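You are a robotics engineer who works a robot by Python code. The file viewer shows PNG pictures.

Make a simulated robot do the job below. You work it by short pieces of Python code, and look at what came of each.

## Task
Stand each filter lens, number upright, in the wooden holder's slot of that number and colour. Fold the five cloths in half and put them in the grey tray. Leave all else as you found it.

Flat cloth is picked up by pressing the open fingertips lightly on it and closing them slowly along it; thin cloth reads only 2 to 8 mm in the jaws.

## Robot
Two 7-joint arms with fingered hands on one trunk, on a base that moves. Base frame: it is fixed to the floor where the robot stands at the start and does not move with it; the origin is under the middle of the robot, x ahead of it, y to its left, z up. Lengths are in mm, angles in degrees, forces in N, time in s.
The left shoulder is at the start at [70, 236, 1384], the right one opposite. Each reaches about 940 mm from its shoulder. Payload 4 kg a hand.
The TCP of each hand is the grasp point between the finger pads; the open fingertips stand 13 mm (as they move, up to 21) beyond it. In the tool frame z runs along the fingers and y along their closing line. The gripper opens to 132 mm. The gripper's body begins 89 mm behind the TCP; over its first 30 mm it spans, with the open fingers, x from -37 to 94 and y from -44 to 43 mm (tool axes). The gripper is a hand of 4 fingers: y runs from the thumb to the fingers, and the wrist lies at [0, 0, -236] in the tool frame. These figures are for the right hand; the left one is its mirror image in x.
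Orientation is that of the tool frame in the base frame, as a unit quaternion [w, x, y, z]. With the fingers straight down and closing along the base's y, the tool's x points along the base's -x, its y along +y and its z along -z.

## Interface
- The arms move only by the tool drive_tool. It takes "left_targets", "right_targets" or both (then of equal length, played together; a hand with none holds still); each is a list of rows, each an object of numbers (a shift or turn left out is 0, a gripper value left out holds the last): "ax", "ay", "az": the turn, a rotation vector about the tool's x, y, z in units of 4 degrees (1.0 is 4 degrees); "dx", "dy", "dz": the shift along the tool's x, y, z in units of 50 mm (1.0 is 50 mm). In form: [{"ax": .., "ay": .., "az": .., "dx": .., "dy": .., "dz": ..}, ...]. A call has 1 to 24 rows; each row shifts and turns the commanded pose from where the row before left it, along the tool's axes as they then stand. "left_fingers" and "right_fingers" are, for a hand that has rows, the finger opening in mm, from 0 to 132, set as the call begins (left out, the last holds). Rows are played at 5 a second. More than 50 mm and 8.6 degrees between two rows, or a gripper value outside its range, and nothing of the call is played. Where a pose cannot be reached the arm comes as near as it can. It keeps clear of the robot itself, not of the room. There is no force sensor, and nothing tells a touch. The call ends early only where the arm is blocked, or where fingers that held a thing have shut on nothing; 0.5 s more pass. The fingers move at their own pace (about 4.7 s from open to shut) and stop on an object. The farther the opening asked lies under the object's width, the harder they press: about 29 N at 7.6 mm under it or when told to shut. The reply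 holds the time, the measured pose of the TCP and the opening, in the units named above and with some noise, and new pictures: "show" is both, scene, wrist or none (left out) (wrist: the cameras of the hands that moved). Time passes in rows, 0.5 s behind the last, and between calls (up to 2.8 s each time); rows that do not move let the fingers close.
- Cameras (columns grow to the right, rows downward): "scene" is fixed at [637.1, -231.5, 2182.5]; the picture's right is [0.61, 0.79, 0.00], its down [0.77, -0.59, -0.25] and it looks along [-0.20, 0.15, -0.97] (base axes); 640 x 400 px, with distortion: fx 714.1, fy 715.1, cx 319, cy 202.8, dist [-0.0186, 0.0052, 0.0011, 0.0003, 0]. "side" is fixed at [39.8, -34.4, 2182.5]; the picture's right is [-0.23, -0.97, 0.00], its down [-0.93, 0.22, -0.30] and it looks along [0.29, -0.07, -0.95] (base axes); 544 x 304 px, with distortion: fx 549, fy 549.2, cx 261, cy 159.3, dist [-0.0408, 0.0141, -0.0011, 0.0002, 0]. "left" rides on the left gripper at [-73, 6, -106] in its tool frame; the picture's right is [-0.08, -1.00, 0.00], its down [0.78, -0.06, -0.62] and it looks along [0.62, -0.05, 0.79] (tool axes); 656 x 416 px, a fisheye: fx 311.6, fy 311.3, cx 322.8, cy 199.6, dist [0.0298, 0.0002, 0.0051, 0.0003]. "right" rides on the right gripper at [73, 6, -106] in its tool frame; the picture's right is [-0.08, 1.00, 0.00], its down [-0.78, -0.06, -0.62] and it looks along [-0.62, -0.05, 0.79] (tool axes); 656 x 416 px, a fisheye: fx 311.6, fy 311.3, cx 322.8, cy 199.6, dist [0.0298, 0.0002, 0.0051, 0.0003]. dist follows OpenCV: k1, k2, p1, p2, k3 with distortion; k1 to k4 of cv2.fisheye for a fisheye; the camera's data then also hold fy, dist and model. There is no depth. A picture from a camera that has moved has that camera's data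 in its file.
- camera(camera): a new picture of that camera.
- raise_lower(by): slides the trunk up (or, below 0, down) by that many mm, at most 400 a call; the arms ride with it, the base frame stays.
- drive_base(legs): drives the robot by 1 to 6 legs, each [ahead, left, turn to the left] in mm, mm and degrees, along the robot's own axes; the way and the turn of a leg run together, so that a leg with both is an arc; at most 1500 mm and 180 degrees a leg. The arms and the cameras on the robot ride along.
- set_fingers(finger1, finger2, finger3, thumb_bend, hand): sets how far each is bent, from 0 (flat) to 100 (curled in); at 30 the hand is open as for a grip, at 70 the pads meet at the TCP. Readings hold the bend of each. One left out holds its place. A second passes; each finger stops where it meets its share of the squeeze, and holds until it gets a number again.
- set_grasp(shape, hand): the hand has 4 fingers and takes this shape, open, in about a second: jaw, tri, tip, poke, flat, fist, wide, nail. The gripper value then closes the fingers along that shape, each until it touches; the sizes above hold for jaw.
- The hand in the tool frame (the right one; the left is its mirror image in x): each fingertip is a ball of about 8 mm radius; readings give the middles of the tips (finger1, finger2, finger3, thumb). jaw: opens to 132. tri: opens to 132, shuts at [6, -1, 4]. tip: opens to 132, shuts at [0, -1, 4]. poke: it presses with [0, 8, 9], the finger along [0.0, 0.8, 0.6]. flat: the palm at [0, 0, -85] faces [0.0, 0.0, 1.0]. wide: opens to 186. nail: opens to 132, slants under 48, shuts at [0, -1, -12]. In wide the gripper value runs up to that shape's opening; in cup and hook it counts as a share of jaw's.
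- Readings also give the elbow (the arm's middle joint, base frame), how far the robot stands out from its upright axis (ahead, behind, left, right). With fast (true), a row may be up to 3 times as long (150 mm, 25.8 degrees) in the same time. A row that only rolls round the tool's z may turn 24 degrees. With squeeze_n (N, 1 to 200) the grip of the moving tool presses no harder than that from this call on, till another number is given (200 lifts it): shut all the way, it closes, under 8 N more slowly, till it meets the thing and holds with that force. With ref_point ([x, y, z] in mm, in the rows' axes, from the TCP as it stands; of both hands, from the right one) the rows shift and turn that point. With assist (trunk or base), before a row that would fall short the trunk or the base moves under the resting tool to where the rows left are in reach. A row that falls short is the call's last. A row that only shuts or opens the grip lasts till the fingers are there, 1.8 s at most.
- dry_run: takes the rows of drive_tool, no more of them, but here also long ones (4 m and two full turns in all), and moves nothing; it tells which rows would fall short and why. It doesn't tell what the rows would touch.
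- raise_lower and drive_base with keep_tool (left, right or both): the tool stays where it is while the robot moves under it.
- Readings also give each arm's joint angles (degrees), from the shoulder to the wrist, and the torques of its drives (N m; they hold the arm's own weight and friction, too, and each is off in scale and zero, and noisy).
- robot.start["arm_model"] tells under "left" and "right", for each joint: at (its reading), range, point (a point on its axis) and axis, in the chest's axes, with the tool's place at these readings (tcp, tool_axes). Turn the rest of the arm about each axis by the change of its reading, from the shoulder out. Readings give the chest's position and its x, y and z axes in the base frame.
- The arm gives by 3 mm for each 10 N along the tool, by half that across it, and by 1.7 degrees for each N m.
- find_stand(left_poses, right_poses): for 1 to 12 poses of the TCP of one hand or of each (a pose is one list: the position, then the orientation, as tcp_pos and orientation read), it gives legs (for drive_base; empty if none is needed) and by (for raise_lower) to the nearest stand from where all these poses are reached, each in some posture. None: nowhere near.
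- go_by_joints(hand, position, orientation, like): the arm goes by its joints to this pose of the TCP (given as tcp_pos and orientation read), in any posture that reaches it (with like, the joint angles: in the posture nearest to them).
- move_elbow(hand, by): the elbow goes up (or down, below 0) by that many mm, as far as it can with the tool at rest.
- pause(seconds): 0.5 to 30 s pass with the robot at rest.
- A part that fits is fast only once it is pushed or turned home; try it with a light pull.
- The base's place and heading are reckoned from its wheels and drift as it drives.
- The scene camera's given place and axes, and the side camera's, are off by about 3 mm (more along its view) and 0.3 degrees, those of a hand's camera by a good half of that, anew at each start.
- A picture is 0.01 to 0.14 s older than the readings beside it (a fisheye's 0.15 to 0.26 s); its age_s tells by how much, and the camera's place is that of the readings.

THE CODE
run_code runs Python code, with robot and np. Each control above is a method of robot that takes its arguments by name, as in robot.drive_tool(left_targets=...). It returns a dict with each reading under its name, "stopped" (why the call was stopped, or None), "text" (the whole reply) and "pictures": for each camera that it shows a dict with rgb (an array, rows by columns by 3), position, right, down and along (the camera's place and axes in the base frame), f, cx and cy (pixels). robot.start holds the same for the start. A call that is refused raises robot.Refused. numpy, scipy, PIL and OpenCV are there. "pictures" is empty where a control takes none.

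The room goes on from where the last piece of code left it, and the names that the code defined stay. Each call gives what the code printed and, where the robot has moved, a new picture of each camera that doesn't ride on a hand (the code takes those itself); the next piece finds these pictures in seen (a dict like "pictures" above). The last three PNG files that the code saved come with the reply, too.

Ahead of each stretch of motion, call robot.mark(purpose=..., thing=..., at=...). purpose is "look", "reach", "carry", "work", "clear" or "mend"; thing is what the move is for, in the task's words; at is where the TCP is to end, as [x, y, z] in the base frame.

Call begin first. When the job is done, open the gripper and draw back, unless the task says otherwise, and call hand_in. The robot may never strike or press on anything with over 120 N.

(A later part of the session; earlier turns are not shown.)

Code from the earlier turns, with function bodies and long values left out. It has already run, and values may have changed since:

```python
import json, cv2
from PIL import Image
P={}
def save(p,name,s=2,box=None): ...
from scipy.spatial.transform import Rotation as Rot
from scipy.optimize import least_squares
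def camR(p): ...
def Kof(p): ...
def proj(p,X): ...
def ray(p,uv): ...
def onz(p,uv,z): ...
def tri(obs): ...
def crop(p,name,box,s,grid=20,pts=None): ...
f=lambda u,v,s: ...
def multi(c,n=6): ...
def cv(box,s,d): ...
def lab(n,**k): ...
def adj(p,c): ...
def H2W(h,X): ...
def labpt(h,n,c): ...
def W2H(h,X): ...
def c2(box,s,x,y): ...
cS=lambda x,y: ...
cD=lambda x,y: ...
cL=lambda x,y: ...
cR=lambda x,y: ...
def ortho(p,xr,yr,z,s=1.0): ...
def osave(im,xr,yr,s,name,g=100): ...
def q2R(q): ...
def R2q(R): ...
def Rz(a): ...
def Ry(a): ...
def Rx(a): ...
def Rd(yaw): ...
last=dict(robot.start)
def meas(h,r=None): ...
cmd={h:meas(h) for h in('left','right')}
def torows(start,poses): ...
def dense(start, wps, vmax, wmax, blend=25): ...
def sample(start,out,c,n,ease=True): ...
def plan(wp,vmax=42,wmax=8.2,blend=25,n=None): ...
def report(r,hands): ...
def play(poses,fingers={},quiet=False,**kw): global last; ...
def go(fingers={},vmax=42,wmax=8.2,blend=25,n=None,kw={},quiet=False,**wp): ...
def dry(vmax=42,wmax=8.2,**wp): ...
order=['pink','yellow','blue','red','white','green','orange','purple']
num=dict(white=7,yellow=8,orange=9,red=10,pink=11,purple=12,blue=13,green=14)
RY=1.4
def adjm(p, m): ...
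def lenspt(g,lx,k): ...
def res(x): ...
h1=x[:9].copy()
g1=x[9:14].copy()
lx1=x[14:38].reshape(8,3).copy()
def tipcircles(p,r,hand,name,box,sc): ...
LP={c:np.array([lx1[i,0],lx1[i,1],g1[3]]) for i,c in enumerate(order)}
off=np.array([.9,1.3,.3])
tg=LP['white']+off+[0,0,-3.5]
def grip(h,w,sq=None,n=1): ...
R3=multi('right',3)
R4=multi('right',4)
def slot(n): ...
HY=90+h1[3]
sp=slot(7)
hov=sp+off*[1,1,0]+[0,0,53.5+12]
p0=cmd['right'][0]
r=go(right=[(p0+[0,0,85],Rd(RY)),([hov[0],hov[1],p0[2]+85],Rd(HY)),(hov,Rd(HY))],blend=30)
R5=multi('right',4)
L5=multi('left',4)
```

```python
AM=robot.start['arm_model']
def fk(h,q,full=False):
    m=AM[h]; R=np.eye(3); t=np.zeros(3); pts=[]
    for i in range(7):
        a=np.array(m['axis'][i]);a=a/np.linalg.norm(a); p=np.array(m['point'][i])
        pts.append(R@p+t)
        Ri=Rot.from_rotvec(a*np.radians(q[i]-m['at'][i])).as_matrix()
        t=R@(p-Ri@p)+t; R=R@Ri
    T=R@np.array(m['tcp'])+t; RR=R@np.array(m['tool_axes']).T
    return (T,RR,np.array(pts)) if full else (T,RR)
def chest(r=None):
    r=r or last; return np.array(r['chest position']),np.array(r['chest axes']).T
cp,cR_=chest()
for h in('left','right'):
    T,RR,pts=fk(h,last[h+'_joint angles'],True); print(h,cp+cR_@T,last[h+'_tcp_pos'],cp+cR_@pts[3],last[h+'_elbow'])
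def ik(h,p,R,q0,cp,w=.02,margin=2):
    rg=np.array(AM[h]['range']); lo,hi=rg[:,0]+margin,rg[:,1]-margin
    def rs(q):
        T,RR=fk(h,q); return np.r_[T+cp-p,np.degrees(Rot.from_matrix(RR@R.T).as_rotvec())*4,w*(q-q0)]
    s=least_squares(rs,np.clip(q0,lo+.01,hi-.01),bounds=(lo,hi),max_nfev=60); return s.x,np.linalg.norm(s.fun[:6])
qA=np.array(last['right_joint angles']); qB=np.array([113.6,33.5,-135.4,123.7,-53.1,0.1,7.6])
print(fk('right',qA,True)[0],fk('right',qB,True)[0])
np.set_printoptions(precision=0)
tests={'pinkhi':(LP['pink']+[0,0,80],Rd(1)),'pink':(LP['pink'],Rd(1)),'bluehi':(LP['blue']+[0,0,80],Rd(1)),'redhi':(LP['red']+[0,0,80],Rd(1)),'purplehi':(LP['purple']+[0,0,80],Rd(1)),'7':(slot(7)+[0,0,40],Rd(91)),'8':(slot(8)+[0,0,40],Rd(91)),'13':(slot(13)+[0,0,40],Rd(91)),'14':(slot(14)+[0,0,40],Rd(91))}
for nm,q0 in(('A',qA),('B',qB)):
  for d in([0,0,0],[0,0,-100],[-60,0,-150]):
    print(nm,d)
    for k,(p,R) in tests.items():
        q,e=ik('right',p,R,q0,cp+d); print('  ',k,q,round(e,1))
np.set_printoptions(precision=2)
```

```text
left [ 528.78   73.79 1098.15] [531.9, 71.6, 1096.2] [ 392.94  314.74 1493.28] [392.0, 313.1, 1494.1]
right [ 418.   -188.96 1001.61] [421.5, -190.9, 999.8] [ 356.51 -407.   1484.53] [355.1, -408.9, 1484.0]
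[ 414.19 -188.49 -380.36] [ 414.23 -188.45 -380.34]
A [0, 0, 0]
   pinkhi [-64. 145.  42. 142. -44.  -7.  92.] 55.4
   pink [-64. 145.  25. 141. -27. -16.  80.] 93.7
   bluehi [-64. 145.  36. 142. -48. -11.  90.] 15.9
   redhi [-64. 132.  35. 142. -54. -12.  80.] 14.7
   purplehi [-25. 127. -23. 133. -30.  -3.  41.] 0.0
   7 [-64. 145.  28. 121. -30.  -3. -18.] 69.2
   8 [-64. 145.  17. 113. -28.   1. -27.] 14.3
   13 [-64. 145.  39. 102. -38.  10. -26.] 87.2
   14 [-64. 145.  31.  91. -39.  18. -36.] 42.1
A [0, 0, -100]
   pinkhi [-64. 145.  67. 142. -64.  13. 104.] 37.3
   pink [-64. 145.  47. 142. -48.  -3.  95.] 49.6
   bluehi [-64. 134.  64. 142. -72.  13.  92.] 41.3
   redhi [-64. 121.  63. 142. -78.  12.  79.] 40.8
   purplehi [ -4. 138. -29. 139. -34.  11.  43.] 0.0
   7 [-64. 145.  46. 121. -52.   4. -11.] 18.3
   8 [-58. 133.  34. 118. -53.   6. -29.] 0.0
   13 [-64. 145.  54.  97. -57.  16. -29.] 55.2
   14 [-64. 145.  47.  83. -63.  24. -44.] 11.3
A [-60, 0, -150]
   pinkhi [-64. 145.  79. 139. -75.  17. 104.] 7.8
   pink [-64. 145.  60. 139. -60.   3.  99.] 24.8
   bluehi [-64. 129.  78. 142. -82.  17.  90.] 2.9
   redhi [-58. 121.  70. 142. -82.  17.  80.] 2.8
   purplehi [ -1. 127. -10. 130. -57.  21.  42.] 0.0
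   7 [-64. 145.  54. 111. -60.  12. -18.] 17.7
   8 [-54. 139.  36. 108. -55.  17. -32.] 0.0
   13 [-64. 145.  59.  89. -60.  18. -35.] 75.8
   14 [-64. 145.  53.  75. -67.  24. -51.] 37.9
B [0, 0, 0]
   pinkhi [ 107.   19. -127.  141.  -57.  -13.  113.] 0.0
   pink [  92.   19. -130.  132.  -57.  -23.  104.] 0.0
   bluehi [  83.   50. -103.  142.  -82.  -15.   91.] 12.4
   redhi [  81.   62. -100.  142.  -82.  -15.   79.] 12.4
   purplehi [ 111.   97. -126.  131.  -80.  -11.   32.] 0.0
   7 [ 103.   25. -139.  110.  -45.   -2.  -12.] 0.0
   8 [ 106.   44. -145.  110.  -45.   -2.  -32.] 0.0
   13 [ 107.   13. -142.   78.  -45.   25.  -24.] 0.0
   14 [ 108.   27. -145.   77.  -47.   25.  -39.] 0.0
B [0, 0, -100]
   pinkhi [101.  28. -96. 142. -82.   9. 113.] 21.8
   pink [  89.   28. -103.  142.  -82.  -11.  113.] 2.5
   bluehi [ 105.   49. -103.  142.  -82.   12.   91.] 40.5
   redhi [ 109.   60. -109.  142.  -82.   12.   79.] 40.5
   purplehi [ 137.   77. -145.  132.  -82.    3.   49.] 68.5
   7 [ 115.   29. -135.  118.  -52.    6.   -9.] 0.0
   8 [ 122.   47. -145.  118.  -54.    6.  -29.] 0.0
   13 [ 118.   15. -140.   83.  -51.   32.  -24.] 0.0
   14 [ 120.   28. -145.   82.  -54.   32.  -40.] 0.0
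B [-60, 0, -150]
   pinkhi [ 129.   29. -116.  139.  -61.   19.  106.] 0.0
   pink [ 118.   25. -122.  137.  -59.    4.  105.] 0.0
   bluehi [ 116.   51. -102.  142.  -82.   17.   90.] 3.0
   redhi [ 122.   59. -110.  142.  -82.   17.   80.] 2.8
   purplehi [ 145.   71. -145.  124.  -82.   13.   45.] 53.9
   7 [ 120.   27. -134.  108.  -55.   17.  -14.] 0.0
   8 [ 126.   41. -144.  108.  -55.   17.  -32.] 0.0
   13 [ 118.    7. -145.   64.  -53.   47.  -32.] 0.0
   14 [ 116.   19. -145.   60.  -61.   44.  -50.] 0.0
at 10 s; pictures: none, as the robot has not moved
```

```python
np.set_printoptions(precision=0)
for dz in(-120,-150,-180,-220):
    print(dz,[ (ik('right',slot(7)+[0,0,z],Rd(91),qA,cp+[0,0,dz],margin=0.5)) for z in(35,70,110)])
for dz in (30,60,75):
  print('B',dz)
  for k,(p,R) in tests.items():
        q,e=ik('right',p,R,qB,cp+[0,0,dz]); print('  ',k,q,round(e,1))
c60=cp+[0,0,60]
q1,e=ik('right',np.array([450,-169,1060.]),Rd(91),np.array([108,25,-130,118,-55,0,-10.]),c60);print(q1,e)
for t in np.linspace(0,1,11):
    T,RR=fk('right',qA+(q1-qA)*t); print(T+c60,np.round(RR[:,2]*100))
np.set_printoptions(precision=2)
```

```text
-120 [(array([-65., 146.,  51., 120., -57.,   6., -10.]), np.float64(5.340443499519095)), (array([-62., 146.,  54., 120., -61.,  10.,  -9.]), np.float64(0.005553666833605509)), (array([-56., 146.,  53., 122., -62.,  16.,  -8.]), np.float64(0.004795026626366819))]
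-150 [(array([-63., 146.,  54., 120., -61.,   9.,  -9.]), np.float64(0.005711726141673667)), (array([-57., 146.,  53., 122., -62.,  14.,  -8.]), np.float64(0.004900580157503709)), (array([-51., 146.,  53., 122., -62.,  20.,  -8.]), np.float64(0.004778599562952576))]
-180 [(array([-58., 146.,  53., 121., -62.,  14.,  -8.]), np.float64(0.004974067818388733)), (array([-53., 146.,  53., 122., -62.,  19.,  -8.]), np.float64(0.004738576684501334)), (array([-47., 146.,  54., 122., -63.,  25.,  -8.]), np.float64(0.005106523105278712))]
-220 [(array([-52., 146.,  53., 122., -62.,  20.,  -8.]), np.float64(0.004753455412868552)), (array([-47., 146.,  54., 122., -63.,  25.,  -8.]), np.float64(0.005106523105278712)), (array([-42., 146.,  55., 121., -65.,  31.,  -9.]), np.float64(0.005888983085251911))]
B 30
   pinkhi [ 101.   18. -128.  138.  -58.  -17.  110.] 0.0
   pink [  86.   20. -130.  127.  -57.  -26.  100.] 0.0
   bluehi [  97.   44. -127.  142.  -64.  -21.   91.] 0.2
   redhi [  99.   56. -130.  142.  -64.  -21.   79.] 0.2
   purplehi [ 109.   96. -131.  128.  -74.  -15.   30.] 0.0
   7 [  99.   23. -140.  107.  -43.   -4.  -13.] 0.0
   8 [ 101.   42. -145.  106.  -42.   -3.  -33.] 0.0
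   13 [ 104.   12. -143.   76.  -43.   24.  -24.] 0.0
   14 [ 104.   26. -145.   75.  -45.   24.  -39.] 0.0
B 60
   pinkhi [  95.   19. -129.  134.  -58.  -21.  107.] 0.0
   pink [  81.   20. -130.  123.  -55.  -29.   95.] 0.0
   bluehi [ 100.   38. -139.  138.  -53.  -24.   88.] 0.0
   redhi [ 103.   48. -144.  138.  -51.  -24.   76.] 0.0
   purplehi [ 108.   93. -137.  125.  -66.  -17.   28.] 0.0
   7 [  95.   22. -141.  103.  -40.   -5.  -15.] 0.0
   8 [  97.   41. -145.  103.  -39.   -4.  -34.] 0.0
   13 [ 100.   11. -144.   73.  -41.   23.  -24.] 0.0
   14 [ 100.   25. -145.   72.  -43.   23.  -39.] 0.0
B 75
   pinkhi [  93.   19. -130.  132.  -57.  -23.  105.] 0.0
   pink [  79.   21. -130.  121.  -54.  -30.   93.] 0.0
   bluehi [  97.   38. -139.  136.  -52.  -26.   86.] 0.0
   redhi [ 100.   48. -143.  136.  -50.  -26.   75.] 0.0
   purplehi [ 107.   91. -140.  124.  -62.  -18.   27.] 0.0
   7 [  93.   21. -142.  101.  -39.   -5.  -15.] 0.0
   8 [  94.   40. -145.  101.  -38.   -5.  -34.] 0.0
   13 [  98.   11. -144.   71.  -40.   23.  -24.] 0.0
   14 [  98.   25. -145.   70.  -42.   23.  -39.] 0.0
[ 110.   30. -131.  117.  -55.    3.  -10.] 0.0007680594051529368
[ 419. -189. 1063.] [   0.   -0. -100.]
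[ 455. -335. 1108.] [ 10. -11. -99.]
[ 439. -434. 1130.] [ 14. -12. -98.]
[ 407. -468. 1114.] [ 15.  -2. -99.]
[ 390. -438. 1075.] [ 17.  15. -97.]
[ 395. -358. 1042.] [ 16.  34. -93.]
[ 407. -255. 1030.] [ 11.  49. -87.]
[ 409. -161. 1035.] [  1.  55. -84.]
[ 404. -107. 1041.] [ -9.  48. -87.]
[ 411. -108. 1043.] [-10.  29. -95.]
[ 450. -169. 1060.] [  -0.   -0. -100.]
at 10 s; pictures: none, as the robot has not moved
```

```python
robot.mark(purpose='carry',thing='white filter lens 7',at=[450,-169,1045])
r=robot.raise_lower(by=50); last=r
for h in cmd: cmd[h]=meas(h)
report(r,['left','right'])
try:
    r=robot.go_by_joints(hand='right',position=[float(hov[0]),float(hov[1]),1045.],orientation=[float(v) for v in R2q(Rd(HY))],like=[108,28,-132,116,-54,1,-11]); last=r
    cmd['right']=(np.array([hov[0],hov[1],1045.]),Rd(HY)); report(r,['right']); print(r['text'])
except robot.Refused as e: print('REFUSED',e)
```

```text
left t 11.3 pos [ 533.    71.2 1144.8] err [0. 0. 0.] [0. 0. 0.] w 131.8 J [111.0, 17.4, -115.1, 96.7, -69.2, 17.8, -11.8]
right t 11.3 pos [ 422.7 -191.9 1048.5] err [0. 0. 0.] [0. 0. 0.] w 2.5 J [-66.3, 146.5, 44.3, 123.6, -52.8, 0.0, 7.6]
REFUSED it found no way there; nothing moved
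at 11 s; pictures: scene, side
```

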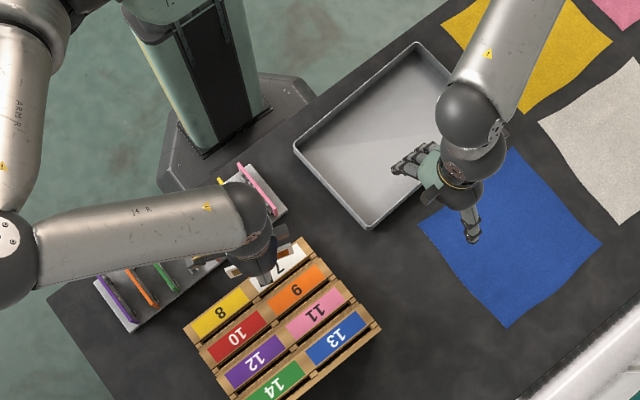

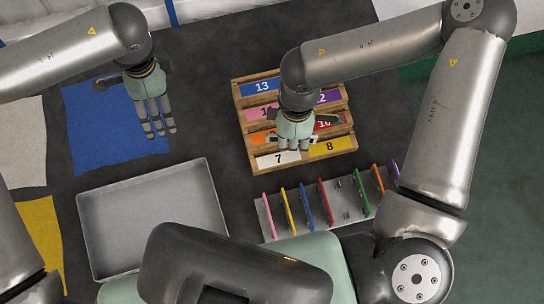

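```python
cp,cR_=chest(); qA=np.array(last['right_joint angles']); p0=meas('right')[0]
def segd(p,a,b):
    t=np.clip((p-a)@(b-a)/((b-a)@(b-a)),0,1); return np.linalg.norm(p-a-t*(b-a))
for tgt in([440,-260,1045],[440,-300,1045],[430,-330,1045],[420,-360,1045],[400,-400,1045]):
    tgt=np.array(tgt,float)
    q1,e=ik('right',tgt,Rd(HY),np.array([110,50,-135,118,-55,0,-25.]),cp)
    Ts=[fk('right',qA+(q1-qA)*t) for t in np.linspace(0,1,21)]
    print(tgt,np.round(q1),round(e,1),'dev',round(max(segd(T+cp,p0,tgt) for T,R in Ts)),'minz',round(min(T[2]+cp[2] for T,R in Ts)),'tilt',round(max(np.degrees(np.arccos(-R[2,2])) for T,R in Ts)))
```

```text
code17:9: RuntimeWarning: invalid value encountered in arccos
  print(tgt,np.round(q1),round(e,1),'dev',round(max(segd(T+cp,p0,tgt) for T,R in Ts)),'minz',round(min(T[2]+cp[2] for T,R in Ts)),'tilt',round(max(np.degrees(np.arccos(-R[2,2])) for T,R in Ts)))
[ 440. -260. 1045.] [ 111.   46. -134.  119.  -58.   -0.  -24.] 0.0 dev 246 minz 1012 tilt 25
[ 440. -300. 1045.] [ 113.   51. -137.  118.  -58.    0.  -30.] 0.0 dev 226 minz 1010 tilt 22
[ 430. -330. 1045.] [ 115.   57. -139.  119.  -59.   -0.  -35.] 0.0 dev 210 minz 1010 tilt 20
[ 420. -360. 1045.] [ 117.   62. -141.  119.  -61.   -1.  -40.] 0.0 dev 198 minz 1012 tilt 17
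[ 400. -400. 1045.] [ 120.   71. -142.  119.  -65.   -3.  -48.] 0.0 dev 190 minz 1017 tilt 19
at 11 s; pictures: none, as the robot has not moved
```

```python
robot.mark(purpose='mend',thing='white filter lens 7 (shoulder at its limit: change of posture)',at=[430,-340,1045])
for tgt in([440,-280,1045],[430,-330,1045],[420,-365,1045],[400,-400,1045]):
    tgt=np.array(tgt,float)
    q1,e=ik('right',tgt,Rd(HY),np.array([110,50,-135,118,-55,0,-25.]),cp)
    try:
        r=robot.go_by_joints(hand='right',position=[float(v) for v in tgt],orientation=[float(v) for v in R2q(Rd(HY))],like=[float(v) for v in q1]); last=r
        cmd['right']=(tgt,Rd(HY)); report(r,['right']); break
    except robot.Refused as e: print('REFUSED',tgt,e)
dry(right=[([hov[0],hov[1],1000],Rd(HY)),(hov,Rd(HY))])
R5=multi('right',3);crop(R5,'a.png',(0,0,656,416),2,grid=50)
```

```text
REFUSED [ 440. -280. 1045.] it found no way there; nothing moved
REFUSED [ 430. -330. 1045.] it found no way there; nothing moved
right t 18.5 pos [ 420.7 -365.4 1045.1] err [ 0.7 -0.4  0.1] [ 0.24  0.08 -0.25] w 2.5 J [110.5, 66.2, -130.7, 118.2, -66.8, -2.8, -42.1]
8 every row is in reach
right fingertips at the last pose, as now bent (base frame): [[442.0, -192.0, 940.0], [441.0, -169.0, 940.0], [441.0, -146.0, 940.0], [460.0, -168.0, 942.0]]
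at 18 s; pictures: scene, side, a.png
```

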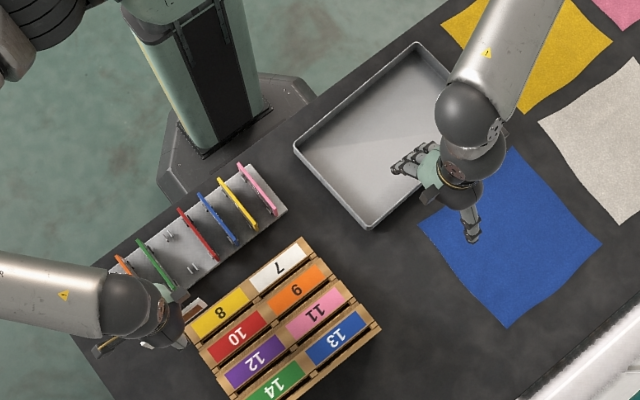

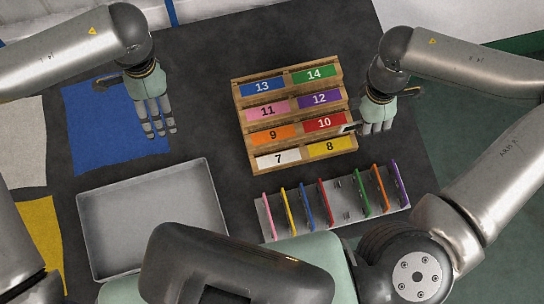

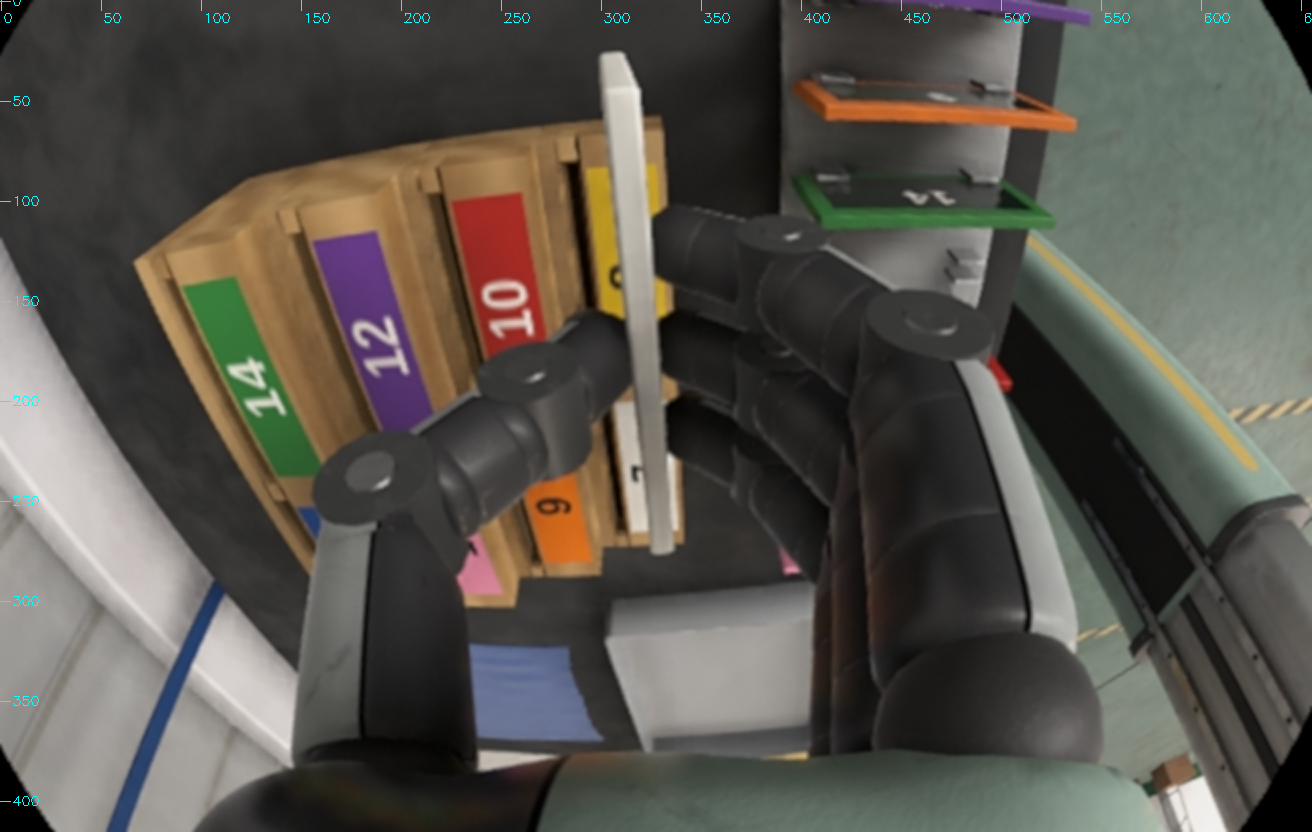

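```python
from scipy.ndimage import map_coordinates, gaussian_filter1d
def prof(im,uv,nrm,ts):
    pts=uv[:,None,:]+nrm[:,None,:]*ts[None,:,None]
    return np.stack([map_coordinates(im[...,c],[pts[...,1],pts[...,0]],order=1,mode='nearest') for c in range(3)],-1)
def hsv(c): return cv2.cvtColor(np.clip(np.array(c,np.float32).reshape(-1,1,3)/255,0,1),cv2.COLOR_RGB2HSV).reshape(-1,3)
def iscol(c,name):
    H,S,V=hsv(c).T
    if name=='white': return (S<.2)&(V>.5)
    if name=='wood': return (H>22)&(H<42)&(S>.3)&(S<.68)&(V>.2)
    h,dh,smin=dict(yellow=(48,8,.68),orange=(24,8,.72),red=(1,10,.6),pink=(340,14,.25),purple=(272,22,.4),blue=(220,14,.45),green=(122,22,.35))[name]
    return (np.abs((H-h+180)%360-180)<dh)&(S>smin)&(V>.16)
colof={v:k for k,v in num.items()}
def find_edges(p,X,Tn,Out,w,cin,cout=None):
    # X points, Tn tangent, Out outward 3D dir
    im=p['rgb'].astype(np.float32); uv=proj(p,X); t=proj(p,X+Tn*.5)-uv; t/=np.linalg.norm(t,axis=1)[:,None]
    n=np.c_[-t[:,1],t[:,0]]; o=proj(p,X+Out*.5)-uv; n*=np.sign((n*o).sum(1))[:,None]
    ts=np.arange(-w-3,w+3.01,.25); pr=sum(prof(im,uv+t*k,n,ts) for k in(-1,0,1))/3
    g=np.linalg.norm(gaussian_filter1d(pr,3,axis=1,order=1),axis=2)*4
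    ok=np.zeros(len(X),bool); d=np.zeros(len(X))
    for i in range(len(X)):
        if not(3<uv[i,0]<im.shape[1]-4 and 3<uv[i,1]<im.shape[0]-4): continue
        a=iscol(pr[i],cin[i]); b=iscol(pr[i],cout) if cout else ~a
        best=0
        for k in range(12,len(ts)-12):
            if g[i,k]>=g[i,k-1] and g[i,k]>g[i,k+1] and g[i,k]>5 and a[k-9] and b[k+9]:
                sc=g[i,k]/(1+(ts[k]/max(w,2))**2)
                if sc>best: best=sc; ok[i]=True; d[i]=ts[k]+.125*(g[i,k-1]-g[i,k+1])/(g[i,k-1]-2*g[i,k]+g[i,k+1]-1e-9)
    return ok,uv+n*d[:,None],n
def label_samples(h):
    X=[];T=[];O=[];C=[]
    for n in range(7,15):
        c=[labpt(h,n,k) for k in('TL','TR','BR','BL')]; m=np.mean(c,0)
        for i in range(4):
            a,b=c[i],c[(i+1)%4]; L=np.linalg.norm(b-a); o=(a+b)/2-m; o/=np.linalg.norm(o)
            for s in np.arange(3,L-2,4 if L>50 else 2.5): X.append(a+(b-a)*s/L);T.append((b-a)/L);O.append(o);C.append(colof[n])
    return np.array(X),np.array(T),np.array(O),C
def fit_holder(p,c0=None,ws=(9,4,2),sg=(4,4,4,.6,.6,.6)):
    X,T,O,C=label_samples(h1); c=np.zeros(6) if c0 is None else c0.copy()
    for w in ws:
        ok,uv,n=find_edges(adj(p,c),X,T,O,w,C,'wood')
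        def rs(c): return np.r_[((proj(adj(p,c),X[ok])-uv[ok])*n[ok]).sum(1)/.5,c/np.array(sg)]
        s=least_squares(rs,c,loss='soft_l1'); c=s.x
    return c,uv[ok],np.median(np.abs(s.fun[:-6]))*.5
LL,LH,LT=114.,56.5,5.4
def lensX(l,k):  # l: top-edge centre (tool frame) and rotvec; k: (sx,sy,down 0..1) in tool axes
    k=np.atleast_2d(np.array(k,float)); return l[:3]+(k*[LL/2,LT/2,LH])@Rot.from_rotvec(np.radians(l[3:])).as_matrix().T
def toolcam(p,r,h):
    T,R=meas(h,r); q=dict(p); q['position']=R.T@(p['position']-T)
    for k in('right','down','along'): q[k]=R.T@p[k]
    return q
def nomcam(p,h='right'):
    q=dict(p); s=1 if h=='right' else -1
    for k in('position','right','down','along'): q[k]=NOM[h][k]
    return q
NOM={h:toolcam(robot.camera(camera=h)['pictures'][h],last,h) for h in('left','right')}
print({k:NOM['right'][k] for k in('position','right','down','along')})
def fit_lens(p,col,l0,ws=(6,3,2),sg=(3,3,1.0,5,3,3)):
    q=nomcam(p); l=l0.copy()
    for w in ws:
        K=[];T=[];O=[]
        def seg(a,b,o,ss):
            a,b=np.array(a,float),np.array(b,float)
            for s in ss: K.append(a+(b-a)*s);T.append((b-a)*[LL/2,LT/2,LH]/np.linalg.norm((b-a)*[LL/2,LT/2,LH]));O.append(o)
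        ss=np.linspace(.03,.97,36)
        cl=Rot.from_rotvec(np.radians(l[3:])).as_matrix().T@(q['position']-l[:3])
        seg((1,-1,0),(-1,-1,0),(0,-1,0),ss)
        if cl[1]<LT/2+1.0: seg((1,1,0),(-1,1,0),(0,1,0),ss)
        seg((1,-1,0),(1,-1,1),(0,-1,0),np.linspace(.1,.88,10)); seg((1,1,0),(1,1,1),(0,1,0),np.linspace(.1,.88,10)) if cl[1]<LT/2+1 else None
        seg((1,-1,1),(1,1,1),(1,0,0),np.linspace(.3,.7,5)); seg((-1,-1,0),(-1,1,0),(-1,0,0),np.linspace(.3,.7,5))
        K=np.array(K);T=np.array(T);O=np.array(O,float)
        ok,uv,n=find_edges(q,lensX(l,K),T,O,w,[col]*len(K))
        def rs(l): return np.r_[((proj(q,lensX(l,K[ok]))-uv[ok])*n[ok]).sum(1)/.5,(l-l0)/np.array(sg)]
        s=least_squares(rs,l,loss='soft_l1'); l=s.x
    return l,uv[ok],np.median(np.abs(s.fun[:-6]))*.5
def lens_edges(l):
    E=[]
    for a,b in [((1,-1,0),(-1,-1,0)),((1,1,0),(-1,1,0)),((1,-1,0),(1,-1,1)),((1,1,0),(1,1,1)),((1,-1,1),(1,1,1)),((-1,-1,0),(-1,1,0)),((1,-1,0),(1,1,0))]:
        E.append(lensX(l,np.linspace(a,b,12)))
    return E
def overlay(p,name,box,s,lines=[],pts=[]):
    im=cv2.resize(np.ascontiguousarray(p['rgb'][box[1]:box[3],box[0]:box[2]]),None,fx=s,fy=s,interpolation=cv2.INTER_CUBIC)
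    for L,c in lines: cv2.polylines(im,[np.round(((L-box[:2]+.5)*s-.5)*8).astype(np.int32)],False,c,1,cv2.LINE_AA,3)
    for u,v in pts: cv2.circle(im,(int((u-box[0]+.5)*s),int((v-box[1]+.5)*s)),2,(255,0,255),-1)
    Image.fromarray(im).save(name)
l,e,md=fit_lens(R5,'white',np.array([0,-1,-2.7,3,0,0.])); print(l,len(e),md)
c,e2,md2=fit_holder(R5); print(c,len(e2),md2)
overlay(R5,'a.png',(180,10,420,300),5,[(proj(nomcam(R5),E),(0,255,255)) for E in lens_edges(l)],np.r_[e,e2])
```

```text
{'position': array([  72.81,    4.08, -105.6 ]), 'right': array([-0.08,  1.  ,  0.  ]), 'down': array([-0.78, -0.06, -0.62]), 'along': array([-0.62, -0.05,  0.79])}
[ 4.33 -1.32 -2.76  4.28 -5.92  0.12] 70 0.17736940571347787
[-3.08  0.54 -1.96 -0.14  0.03  0.72] 274 0.11435448077530194
at 18 s; pictures: a.png
```

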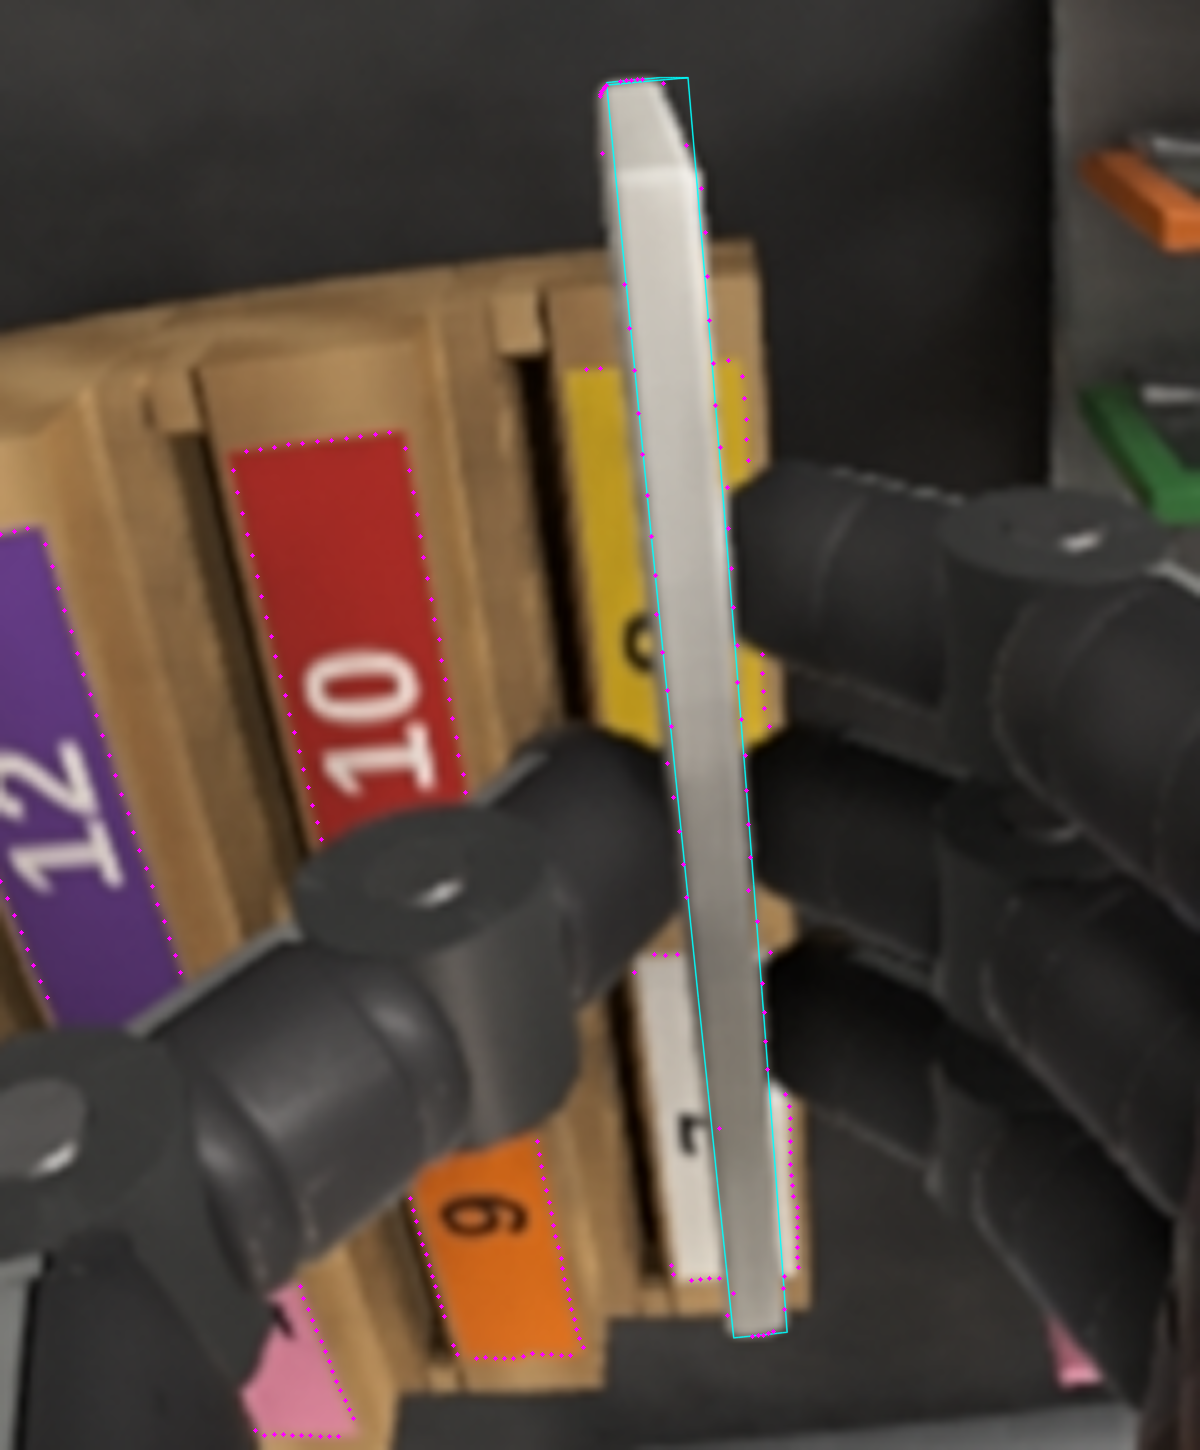

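```python
from scipy.spatial import ConvexHull
def mkn(s):
    al=np.array([-.6148*s,-.0482,.7872]);al/=np.linalg.norm(al); rt=np.array([-.0782,.997*s,0]);rt-=al*(rt@al);rt/=np.linalg.norm(rt)
    return dict(position=np.array([73.*s,6,-106]),right=rt,down=np.cross(al,rt),along=al)
NOM={'right':mkn(1),'left':mkn(-1)}
def toolof(p,h='right'):
    R=camR(p).T@camR(NOM[h]); return p['position']-R@NOM[h]['position'],R
print(toolof(R5)[0],toolof(P['right'])[0],toolof(P['left'],'left'))
CORN=np.array([(a,b,c) for a in(1,-1) for b in(1,-1) for c in(0,1)],float)
def fit_lens(p,col,l0,ws=(5,3,2),sg=(2,3,1.0,5,1.,3)):
    q=nomcam(p); l=l0.copy()
    for w in ws:
        cl=Rot.from_rotvec(np.radians(l[3:])).as_matrix().T@(q['position']-l[:3])
        vis={(0,1):cl[0]>LL/2,(0,-1):False,(1,1):cl[1]>LT/2,(1,-1):cl[1]<-LT/2,(2,0):True,(2,1):False}
        K=[];T=[];O=[]
        for ax in range(3):
            o1,o2=[a for a in range(3) if a!=ax]
            for v1 in((0,1) if o1==2 else(-1,1)):
              for v2 in((0,1) if o2==2 else(-1,1)):
                if vis[(o1,v1)]!=vis[(o2,v2)]:
                    ss={0:np.linspace(-.94,.94,30),1:np.linspace(-.4,.4,5),2:np.linspace(.1,.85,10)}[ax]
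                    for s in ss:
                        k=np.zeros(3);k[ax]=s;k[o1]=v1;k[o2]=v2;K.append(k);T.append(np.eye(3)[ax])
                        o=np.zeros(3); o[1 if ax!=1 else 0]=k[1 if ax!=1 else 0]; O.append(o)
        K=np.array(K);T=np.array(T);O=np.array(O,float)
        ok,uv,n=find_edges(q,lensX(l,K),T,O,w,[col]*len(K))
        def rs(l): return np.r_[((proj(q,lensX(l,K[ok]))-uv[ok])*n[ok]).sum(1)/.5,(l-l0)/np.array(sg)]
        s=least_squares(rs,l,loss='cauchy'); l=s.x
    return l,uv[ok],np.median(np.abs(s.fun[:-6]))*.5
def lens_manual(p,d):
    K=np.array(list(d.keys()),float);U=np.array(list(d.values()))
    s=least_squares(lambda l:np.r_[(proj(nomcam(p),lensX(l,K))-U).ravel()/.4,(l[2]+3)/2],np.array([0,-1,-3,3,0,0.])); return s.x,np.abs(s.fun).max()*.4
print('manual',lens_manual(R5,cv((180,10),5,{(1,-1,1):(601,84),(1,1,1):(655,80),(1,-1,0):(613,175),(1,1,0):(702,170),(-1,-1,0):(733,1336),(-1,1,0):(787,1332)})))
print('at grasp',lens_manual(R4,cv((160,0),3,{(1,-1,1):(433,78),(1,1,1):(467,77),(1,-1,0):(415,142),(1,1,0):(467,139),(-1,-1,0):(494,832),(-1,1,0):(528,830)})))
l,e,md=fit_lens(R5,'white',np.array([0,-1,-2.7,3,0,0.])); print(l,len(e),md)
overlay(R5,'a.png',(260,10,380,300),4,[(proj(nomcam(R5),E),(0,255,255)) for E in lens_edges(l)],e)
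```

```text
[ 422.59 -365.14 1044.74] [ 379.46 -484.12 1052.57] (array([ 486.  ,  -12.  , 1106.05]), array([[-1.  ,  0.  ,  0.  ],
       [ 0.  ,  1.  , -0.  ],
       [-0.01, -0.  , -1.  ]]))
manual (array([-0.95,  0.67, -4.32,  4.85, -0.03,  0.31]), np.float64(0.39288822212955665))
at grasp (array([-1.43, -0.47, -4.7 ,  1.19,  0.6 ,  0.03]), np.float64(0.5848355598634498))
[ 5.29  0.62 -3.    4.48 -6.62  0.2 ] 66 0.2091385520874025
at 18 s; pictures: a.png
```

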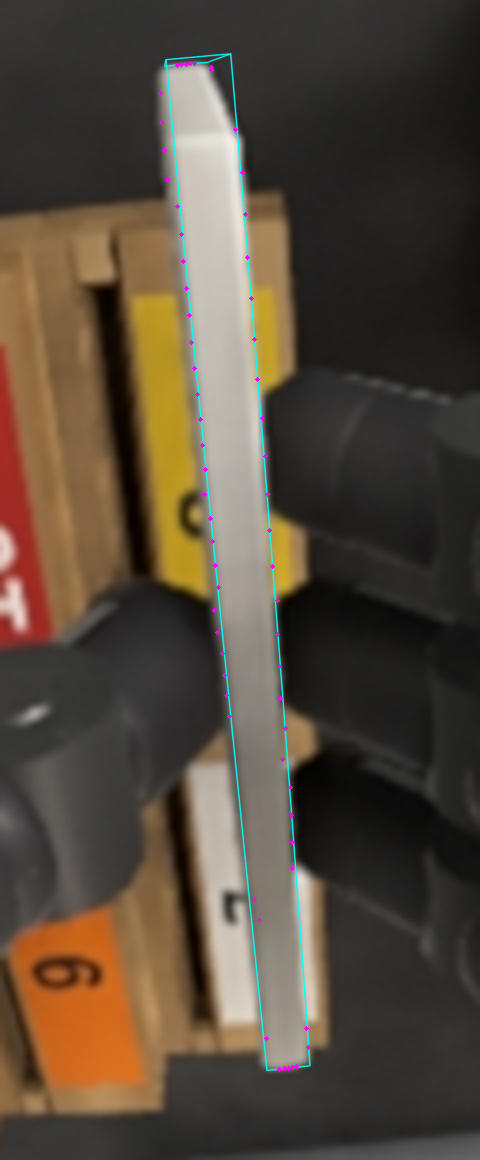

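```python
lh=np.array([-0.95,0.67,-4.32,4.85,-0.03,0.31])
print(fit_lens(R5,'white',lh,ws=(2,2))[::2])
def tool_for(n,l,up):
    Rl=Rot.from_rotvec(np.radians(l[3:])).as_matrix(); R=Rd(HY)@Rl.T
    return slot(n)+[0,0,LH+up]-R@l[:3],R
offp=np.array([1.5,0.,1.])
pt,Rt=tool_for(7,lh,9); pt=pt+offp
robot.mark(purpose='carry',thing='white filter lens 7',at=list(pt-[0,0,22]))
r=go(right=[(pt+[0,0,45],Rt),(pt,Rt)],blend=40)
def measure(n,l0,name='a.png',refit=True):
    p=multi('right',4); c,e2,md2=fit_holder(p); q=adj(p,c)
    l,e,md=fit_lens(p,colof[n],l0,ws=(3,2,2)) if refit else (l0,np.zeros((0,2)),0)
    T,R=toolof(q); Rl=Rot.from_rotvec(np.radians(l[3:])).as_matrix()
    B=[W2H(h1,T+R@lensX(l,k)[0])-W2H(h1,slot(n)) for k in((1,0,1),(-1,0,1),(0,0,0))]
    print('cam corr',c,len(e2),round(md2,2),'| lens',l,len(e),round(md,2)); print('bottom ends, top mid rel. slot',*B)
    s0=W2H(h1,slot(n)); rect=H2W(h1,np.concatenate([np.linspace(s0+a,s0+b,15) for a,b in[((4.25,59.5,0),(4.25,-59.5,0)),((-4.25,-59.5,0),(-4.25,59.5,0))]]))
    overlay(p,name,(220,0,400,300),4,[(proj(nomcam(p),E),(0,255,255)) for E in lens_edges(l)]+[(proj(q,rect),(0,255,0))],np.r_[e,e2])
    return p,l,T,R
p,l,T,R=measure(7,lh); crop(p,'b.png',(240,0,380,110),9,grid=10)
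Lp=multi('left',4);crop(Lp,'c.png',(200,140,400,340),5)
```

```text
(array([ 1.28,  0.59, -3.94,  4.57, -2.31,  0.23]), np.float64(0.18620033357664179))
right t 20.5 pos [ 451.3 -170.9  941.3] err [ 0.14 -0.07 -0.6 ] [-0.03  0.26 -0.24] w 2.2 J [88.0, 30.5, -121.6, 101.2, -60.1, -3.2, -21.9]
cam corr [-2.48  2.11  2.84 -0.22  0.31  0.79] 176 0.2 | lens [ 6.9   0.58 -2.87  5.62 -8.19  0.11] 43 0.13
bottom ends, top mid rel. slot [  0.05 -54.65   3.01] [-0.76 58.25 18.74] [-0.49 -6.   66.83]
at 20 s; pictures: scene, side, a.png, b.png, c.png
```

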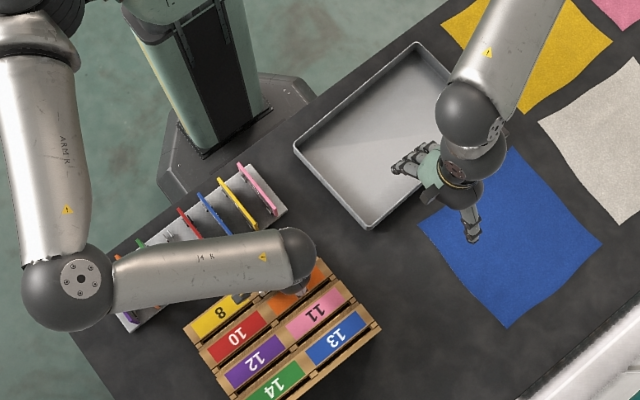

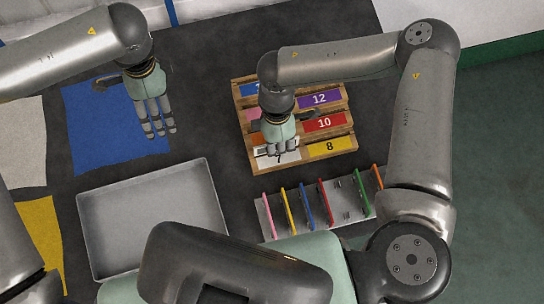

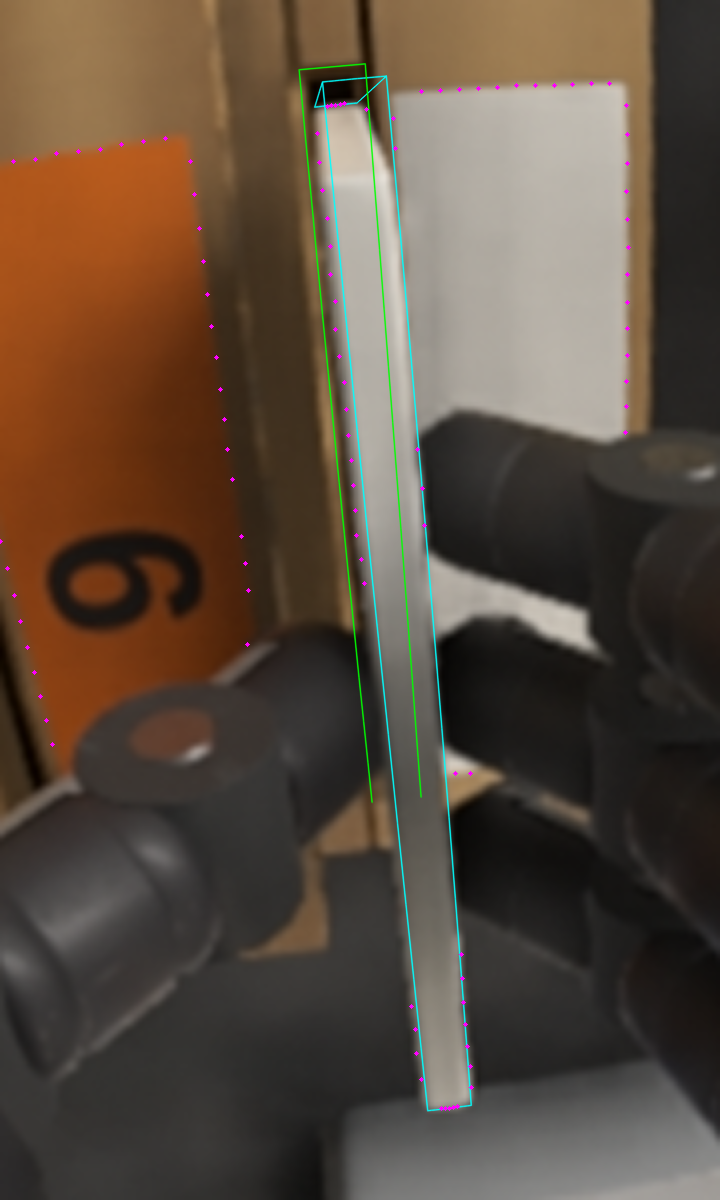

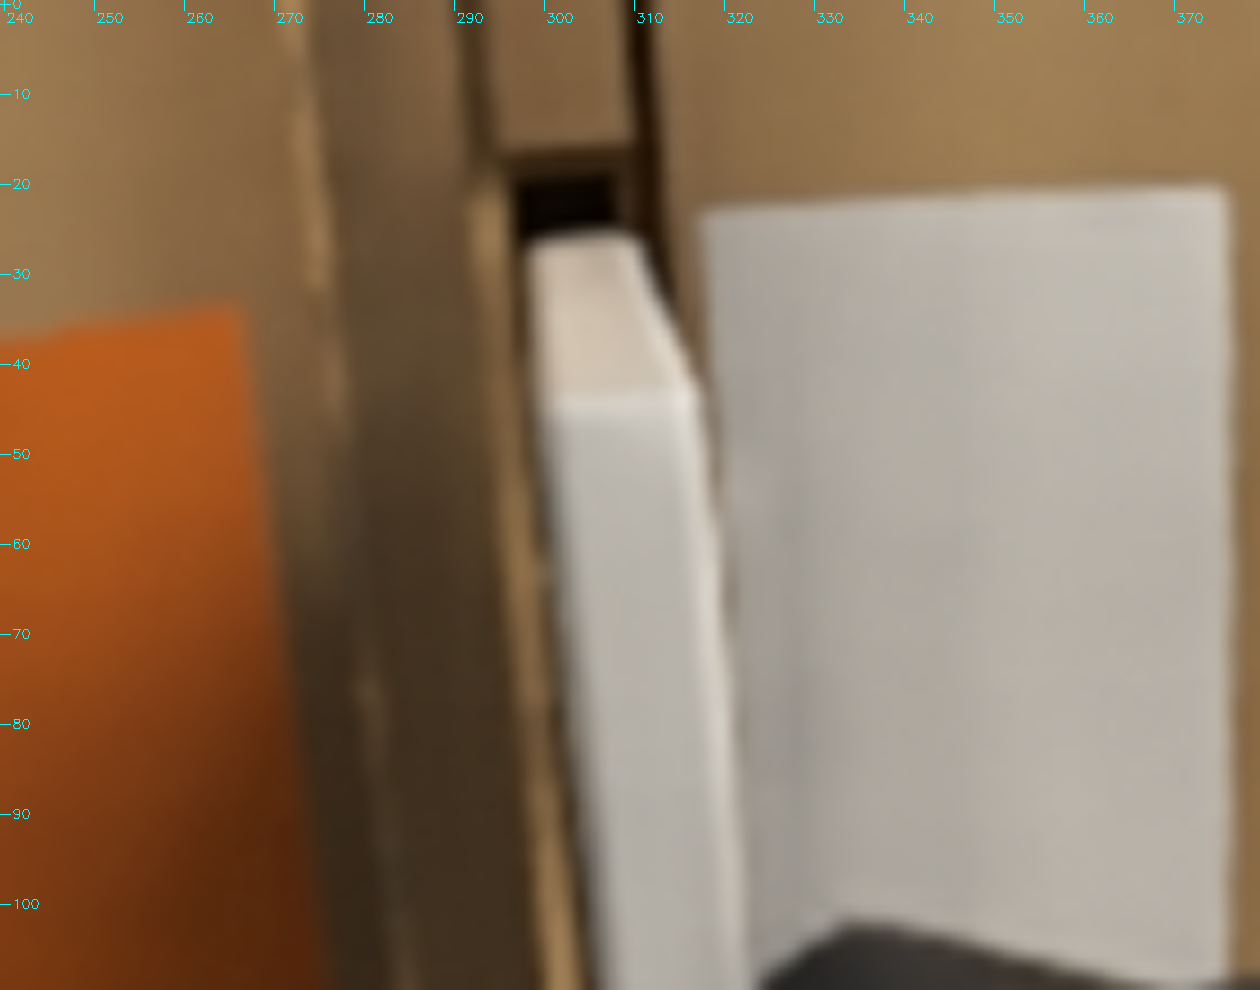

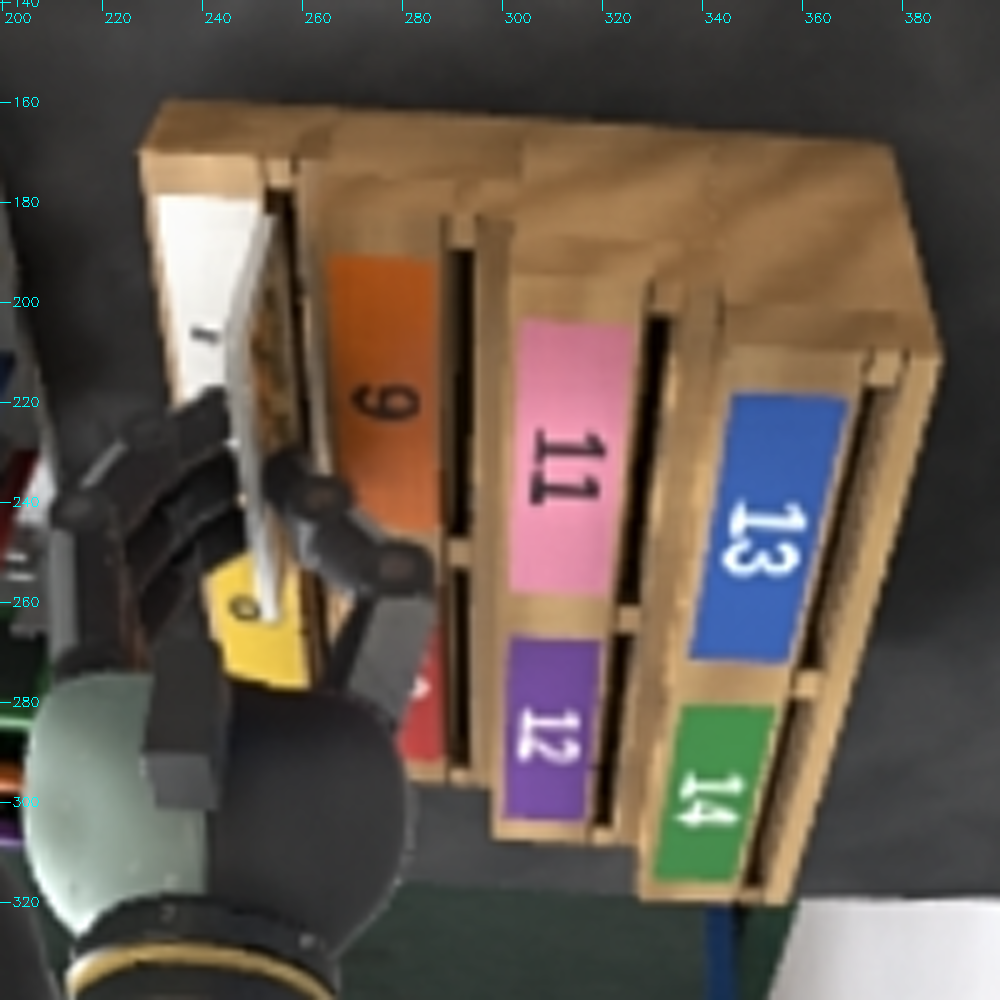

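```python
def rob(r): return np.sign(r)*np.sqrt(np.log1p(r*r))
def fit_lens(p,col,l0,ws=(5,3,2),sg=(1.5,3,1.0,5,.5,3)):
    q=nomcam(p); l=l0.copy()
    for w in ws:
        cl=Rot.from_rotvec(np.radians(l[3:])).as_matrix().T@(q['position']-l[:3])
        vis={(0,1):cl[0]>LL/2,(0,-1):False,(1,1):cl[1]>LT/2,(1,-1):cl[1]<-LT/2,(2,0):True,(2,1):False}
        K=[];T=[];O=[]
        for ax in range(3):
            o1,o2=[a for a in range(3) if a!=ax]
            for v1 in((0,1) if o1==2 else(-1,1)):
              for v2 in((0,1) if o2==2 else(-1,1)):
                if vis[(o1,v1)]!=vis[(o2,v2)]:
                    ss={0:np.linspace(-.94,.94,30),1:np.linspace(-.4,.4,5),2:np.linspace(.1,.85,10)}[ax]
                    for s in ss:
                        k=np.zeros(3);k[ax]=s;k[o1]=v1;k[o2]=v2;K.append(k);T.append(np.eye(3)[ax])
                        o=np.zeros(3); o[1 if ax!=1 else 0]=k[1 if ax!=1 else 0]; O.append(o)
        K=np.array(K);T=np.array(T);O=np.array(O,float)
        ok,uv,n=find_edges(q,lensX(l,K),T,O,w,[col]*len(K))
        def rs(l): return np.r_[rob(((proj(q,lensX(l,K[ok]))-uv[ok])*n[ok]).sum(1)/.6),(l-l0)/np.array(sg)]
        s=least_squares(rs,l); l=s.x
    return l,uv[ok],np.median(np.abs(s.fun[:-6]))*.6
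lm,er=lens_manual(p,{**cv((240,0),9,{(1,-1,1):(527,238),(1,1,1):(635,233),(1,-1,0):(542,408),(1,1,0):(700,400)}),**cv((220,0),4,{(-1,-1,0):(427,1110),(-1,1,0):(472,1106)})});print('manual',lm,er)
p,l,T,R=measure(7,lm,refit=False)
p,l,T,R=measure(7,lh)
c,_,_=fit_holder(p); q=adj(p,c)
for nm,xy,dz in [('mouth far',(470,200),0),('mouth near',(662,150),0),('block end',(560,150),0),('inner far',(512,195),-2),('inner near',(632,190),-2),('inner end',(560,178),-2)]:
    print(nm,W2H(h1,onz(q,c2((240,0),9,*xy),slot(7)[2]+dz))-W2H(h1,slot(7)))
```

```text
manual [-0.88  0.39 -4.77  4.54  0.18 -0.19] 0.5482209838919516
cam corr [-2.51  2.11  2.84 -0.23  0.3   0.79] 173 0.2 | lens [-0.88  0.39 -4.77  4.54  0.18 -0.19] 0 0
bottom ends, top mid rel. slot [ -0.01 -55.62  12.59] [-2.2  58.35 11.76] [-0.26  1.78 68.66]
cam corr [-2.46  2.12  2.83 -0.22  0.31  0.79] 176 0.18 | lens [-0.27  0.55 -4.41  5.31 -0.54 -0.11] 55 0.26
bottom ends, top mid rel. slot [  0.46 -55.5   11.53] [-1.48 58.47 12.12] [-0.41  1.19 68.32]
mouth far [  5.79 -57.05   0.  ]
mouth near [ -5.37 -58.99   0.  ]
block end [  0.42 -59.5    0.  ]
inner far [  3.35 -56.93  -2.  ]
inner near [ -3.59 -56.59  -2.  ]
inner end [  0.51 -57.68  -2.  ]
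at 20 s; pictures: a.png
```

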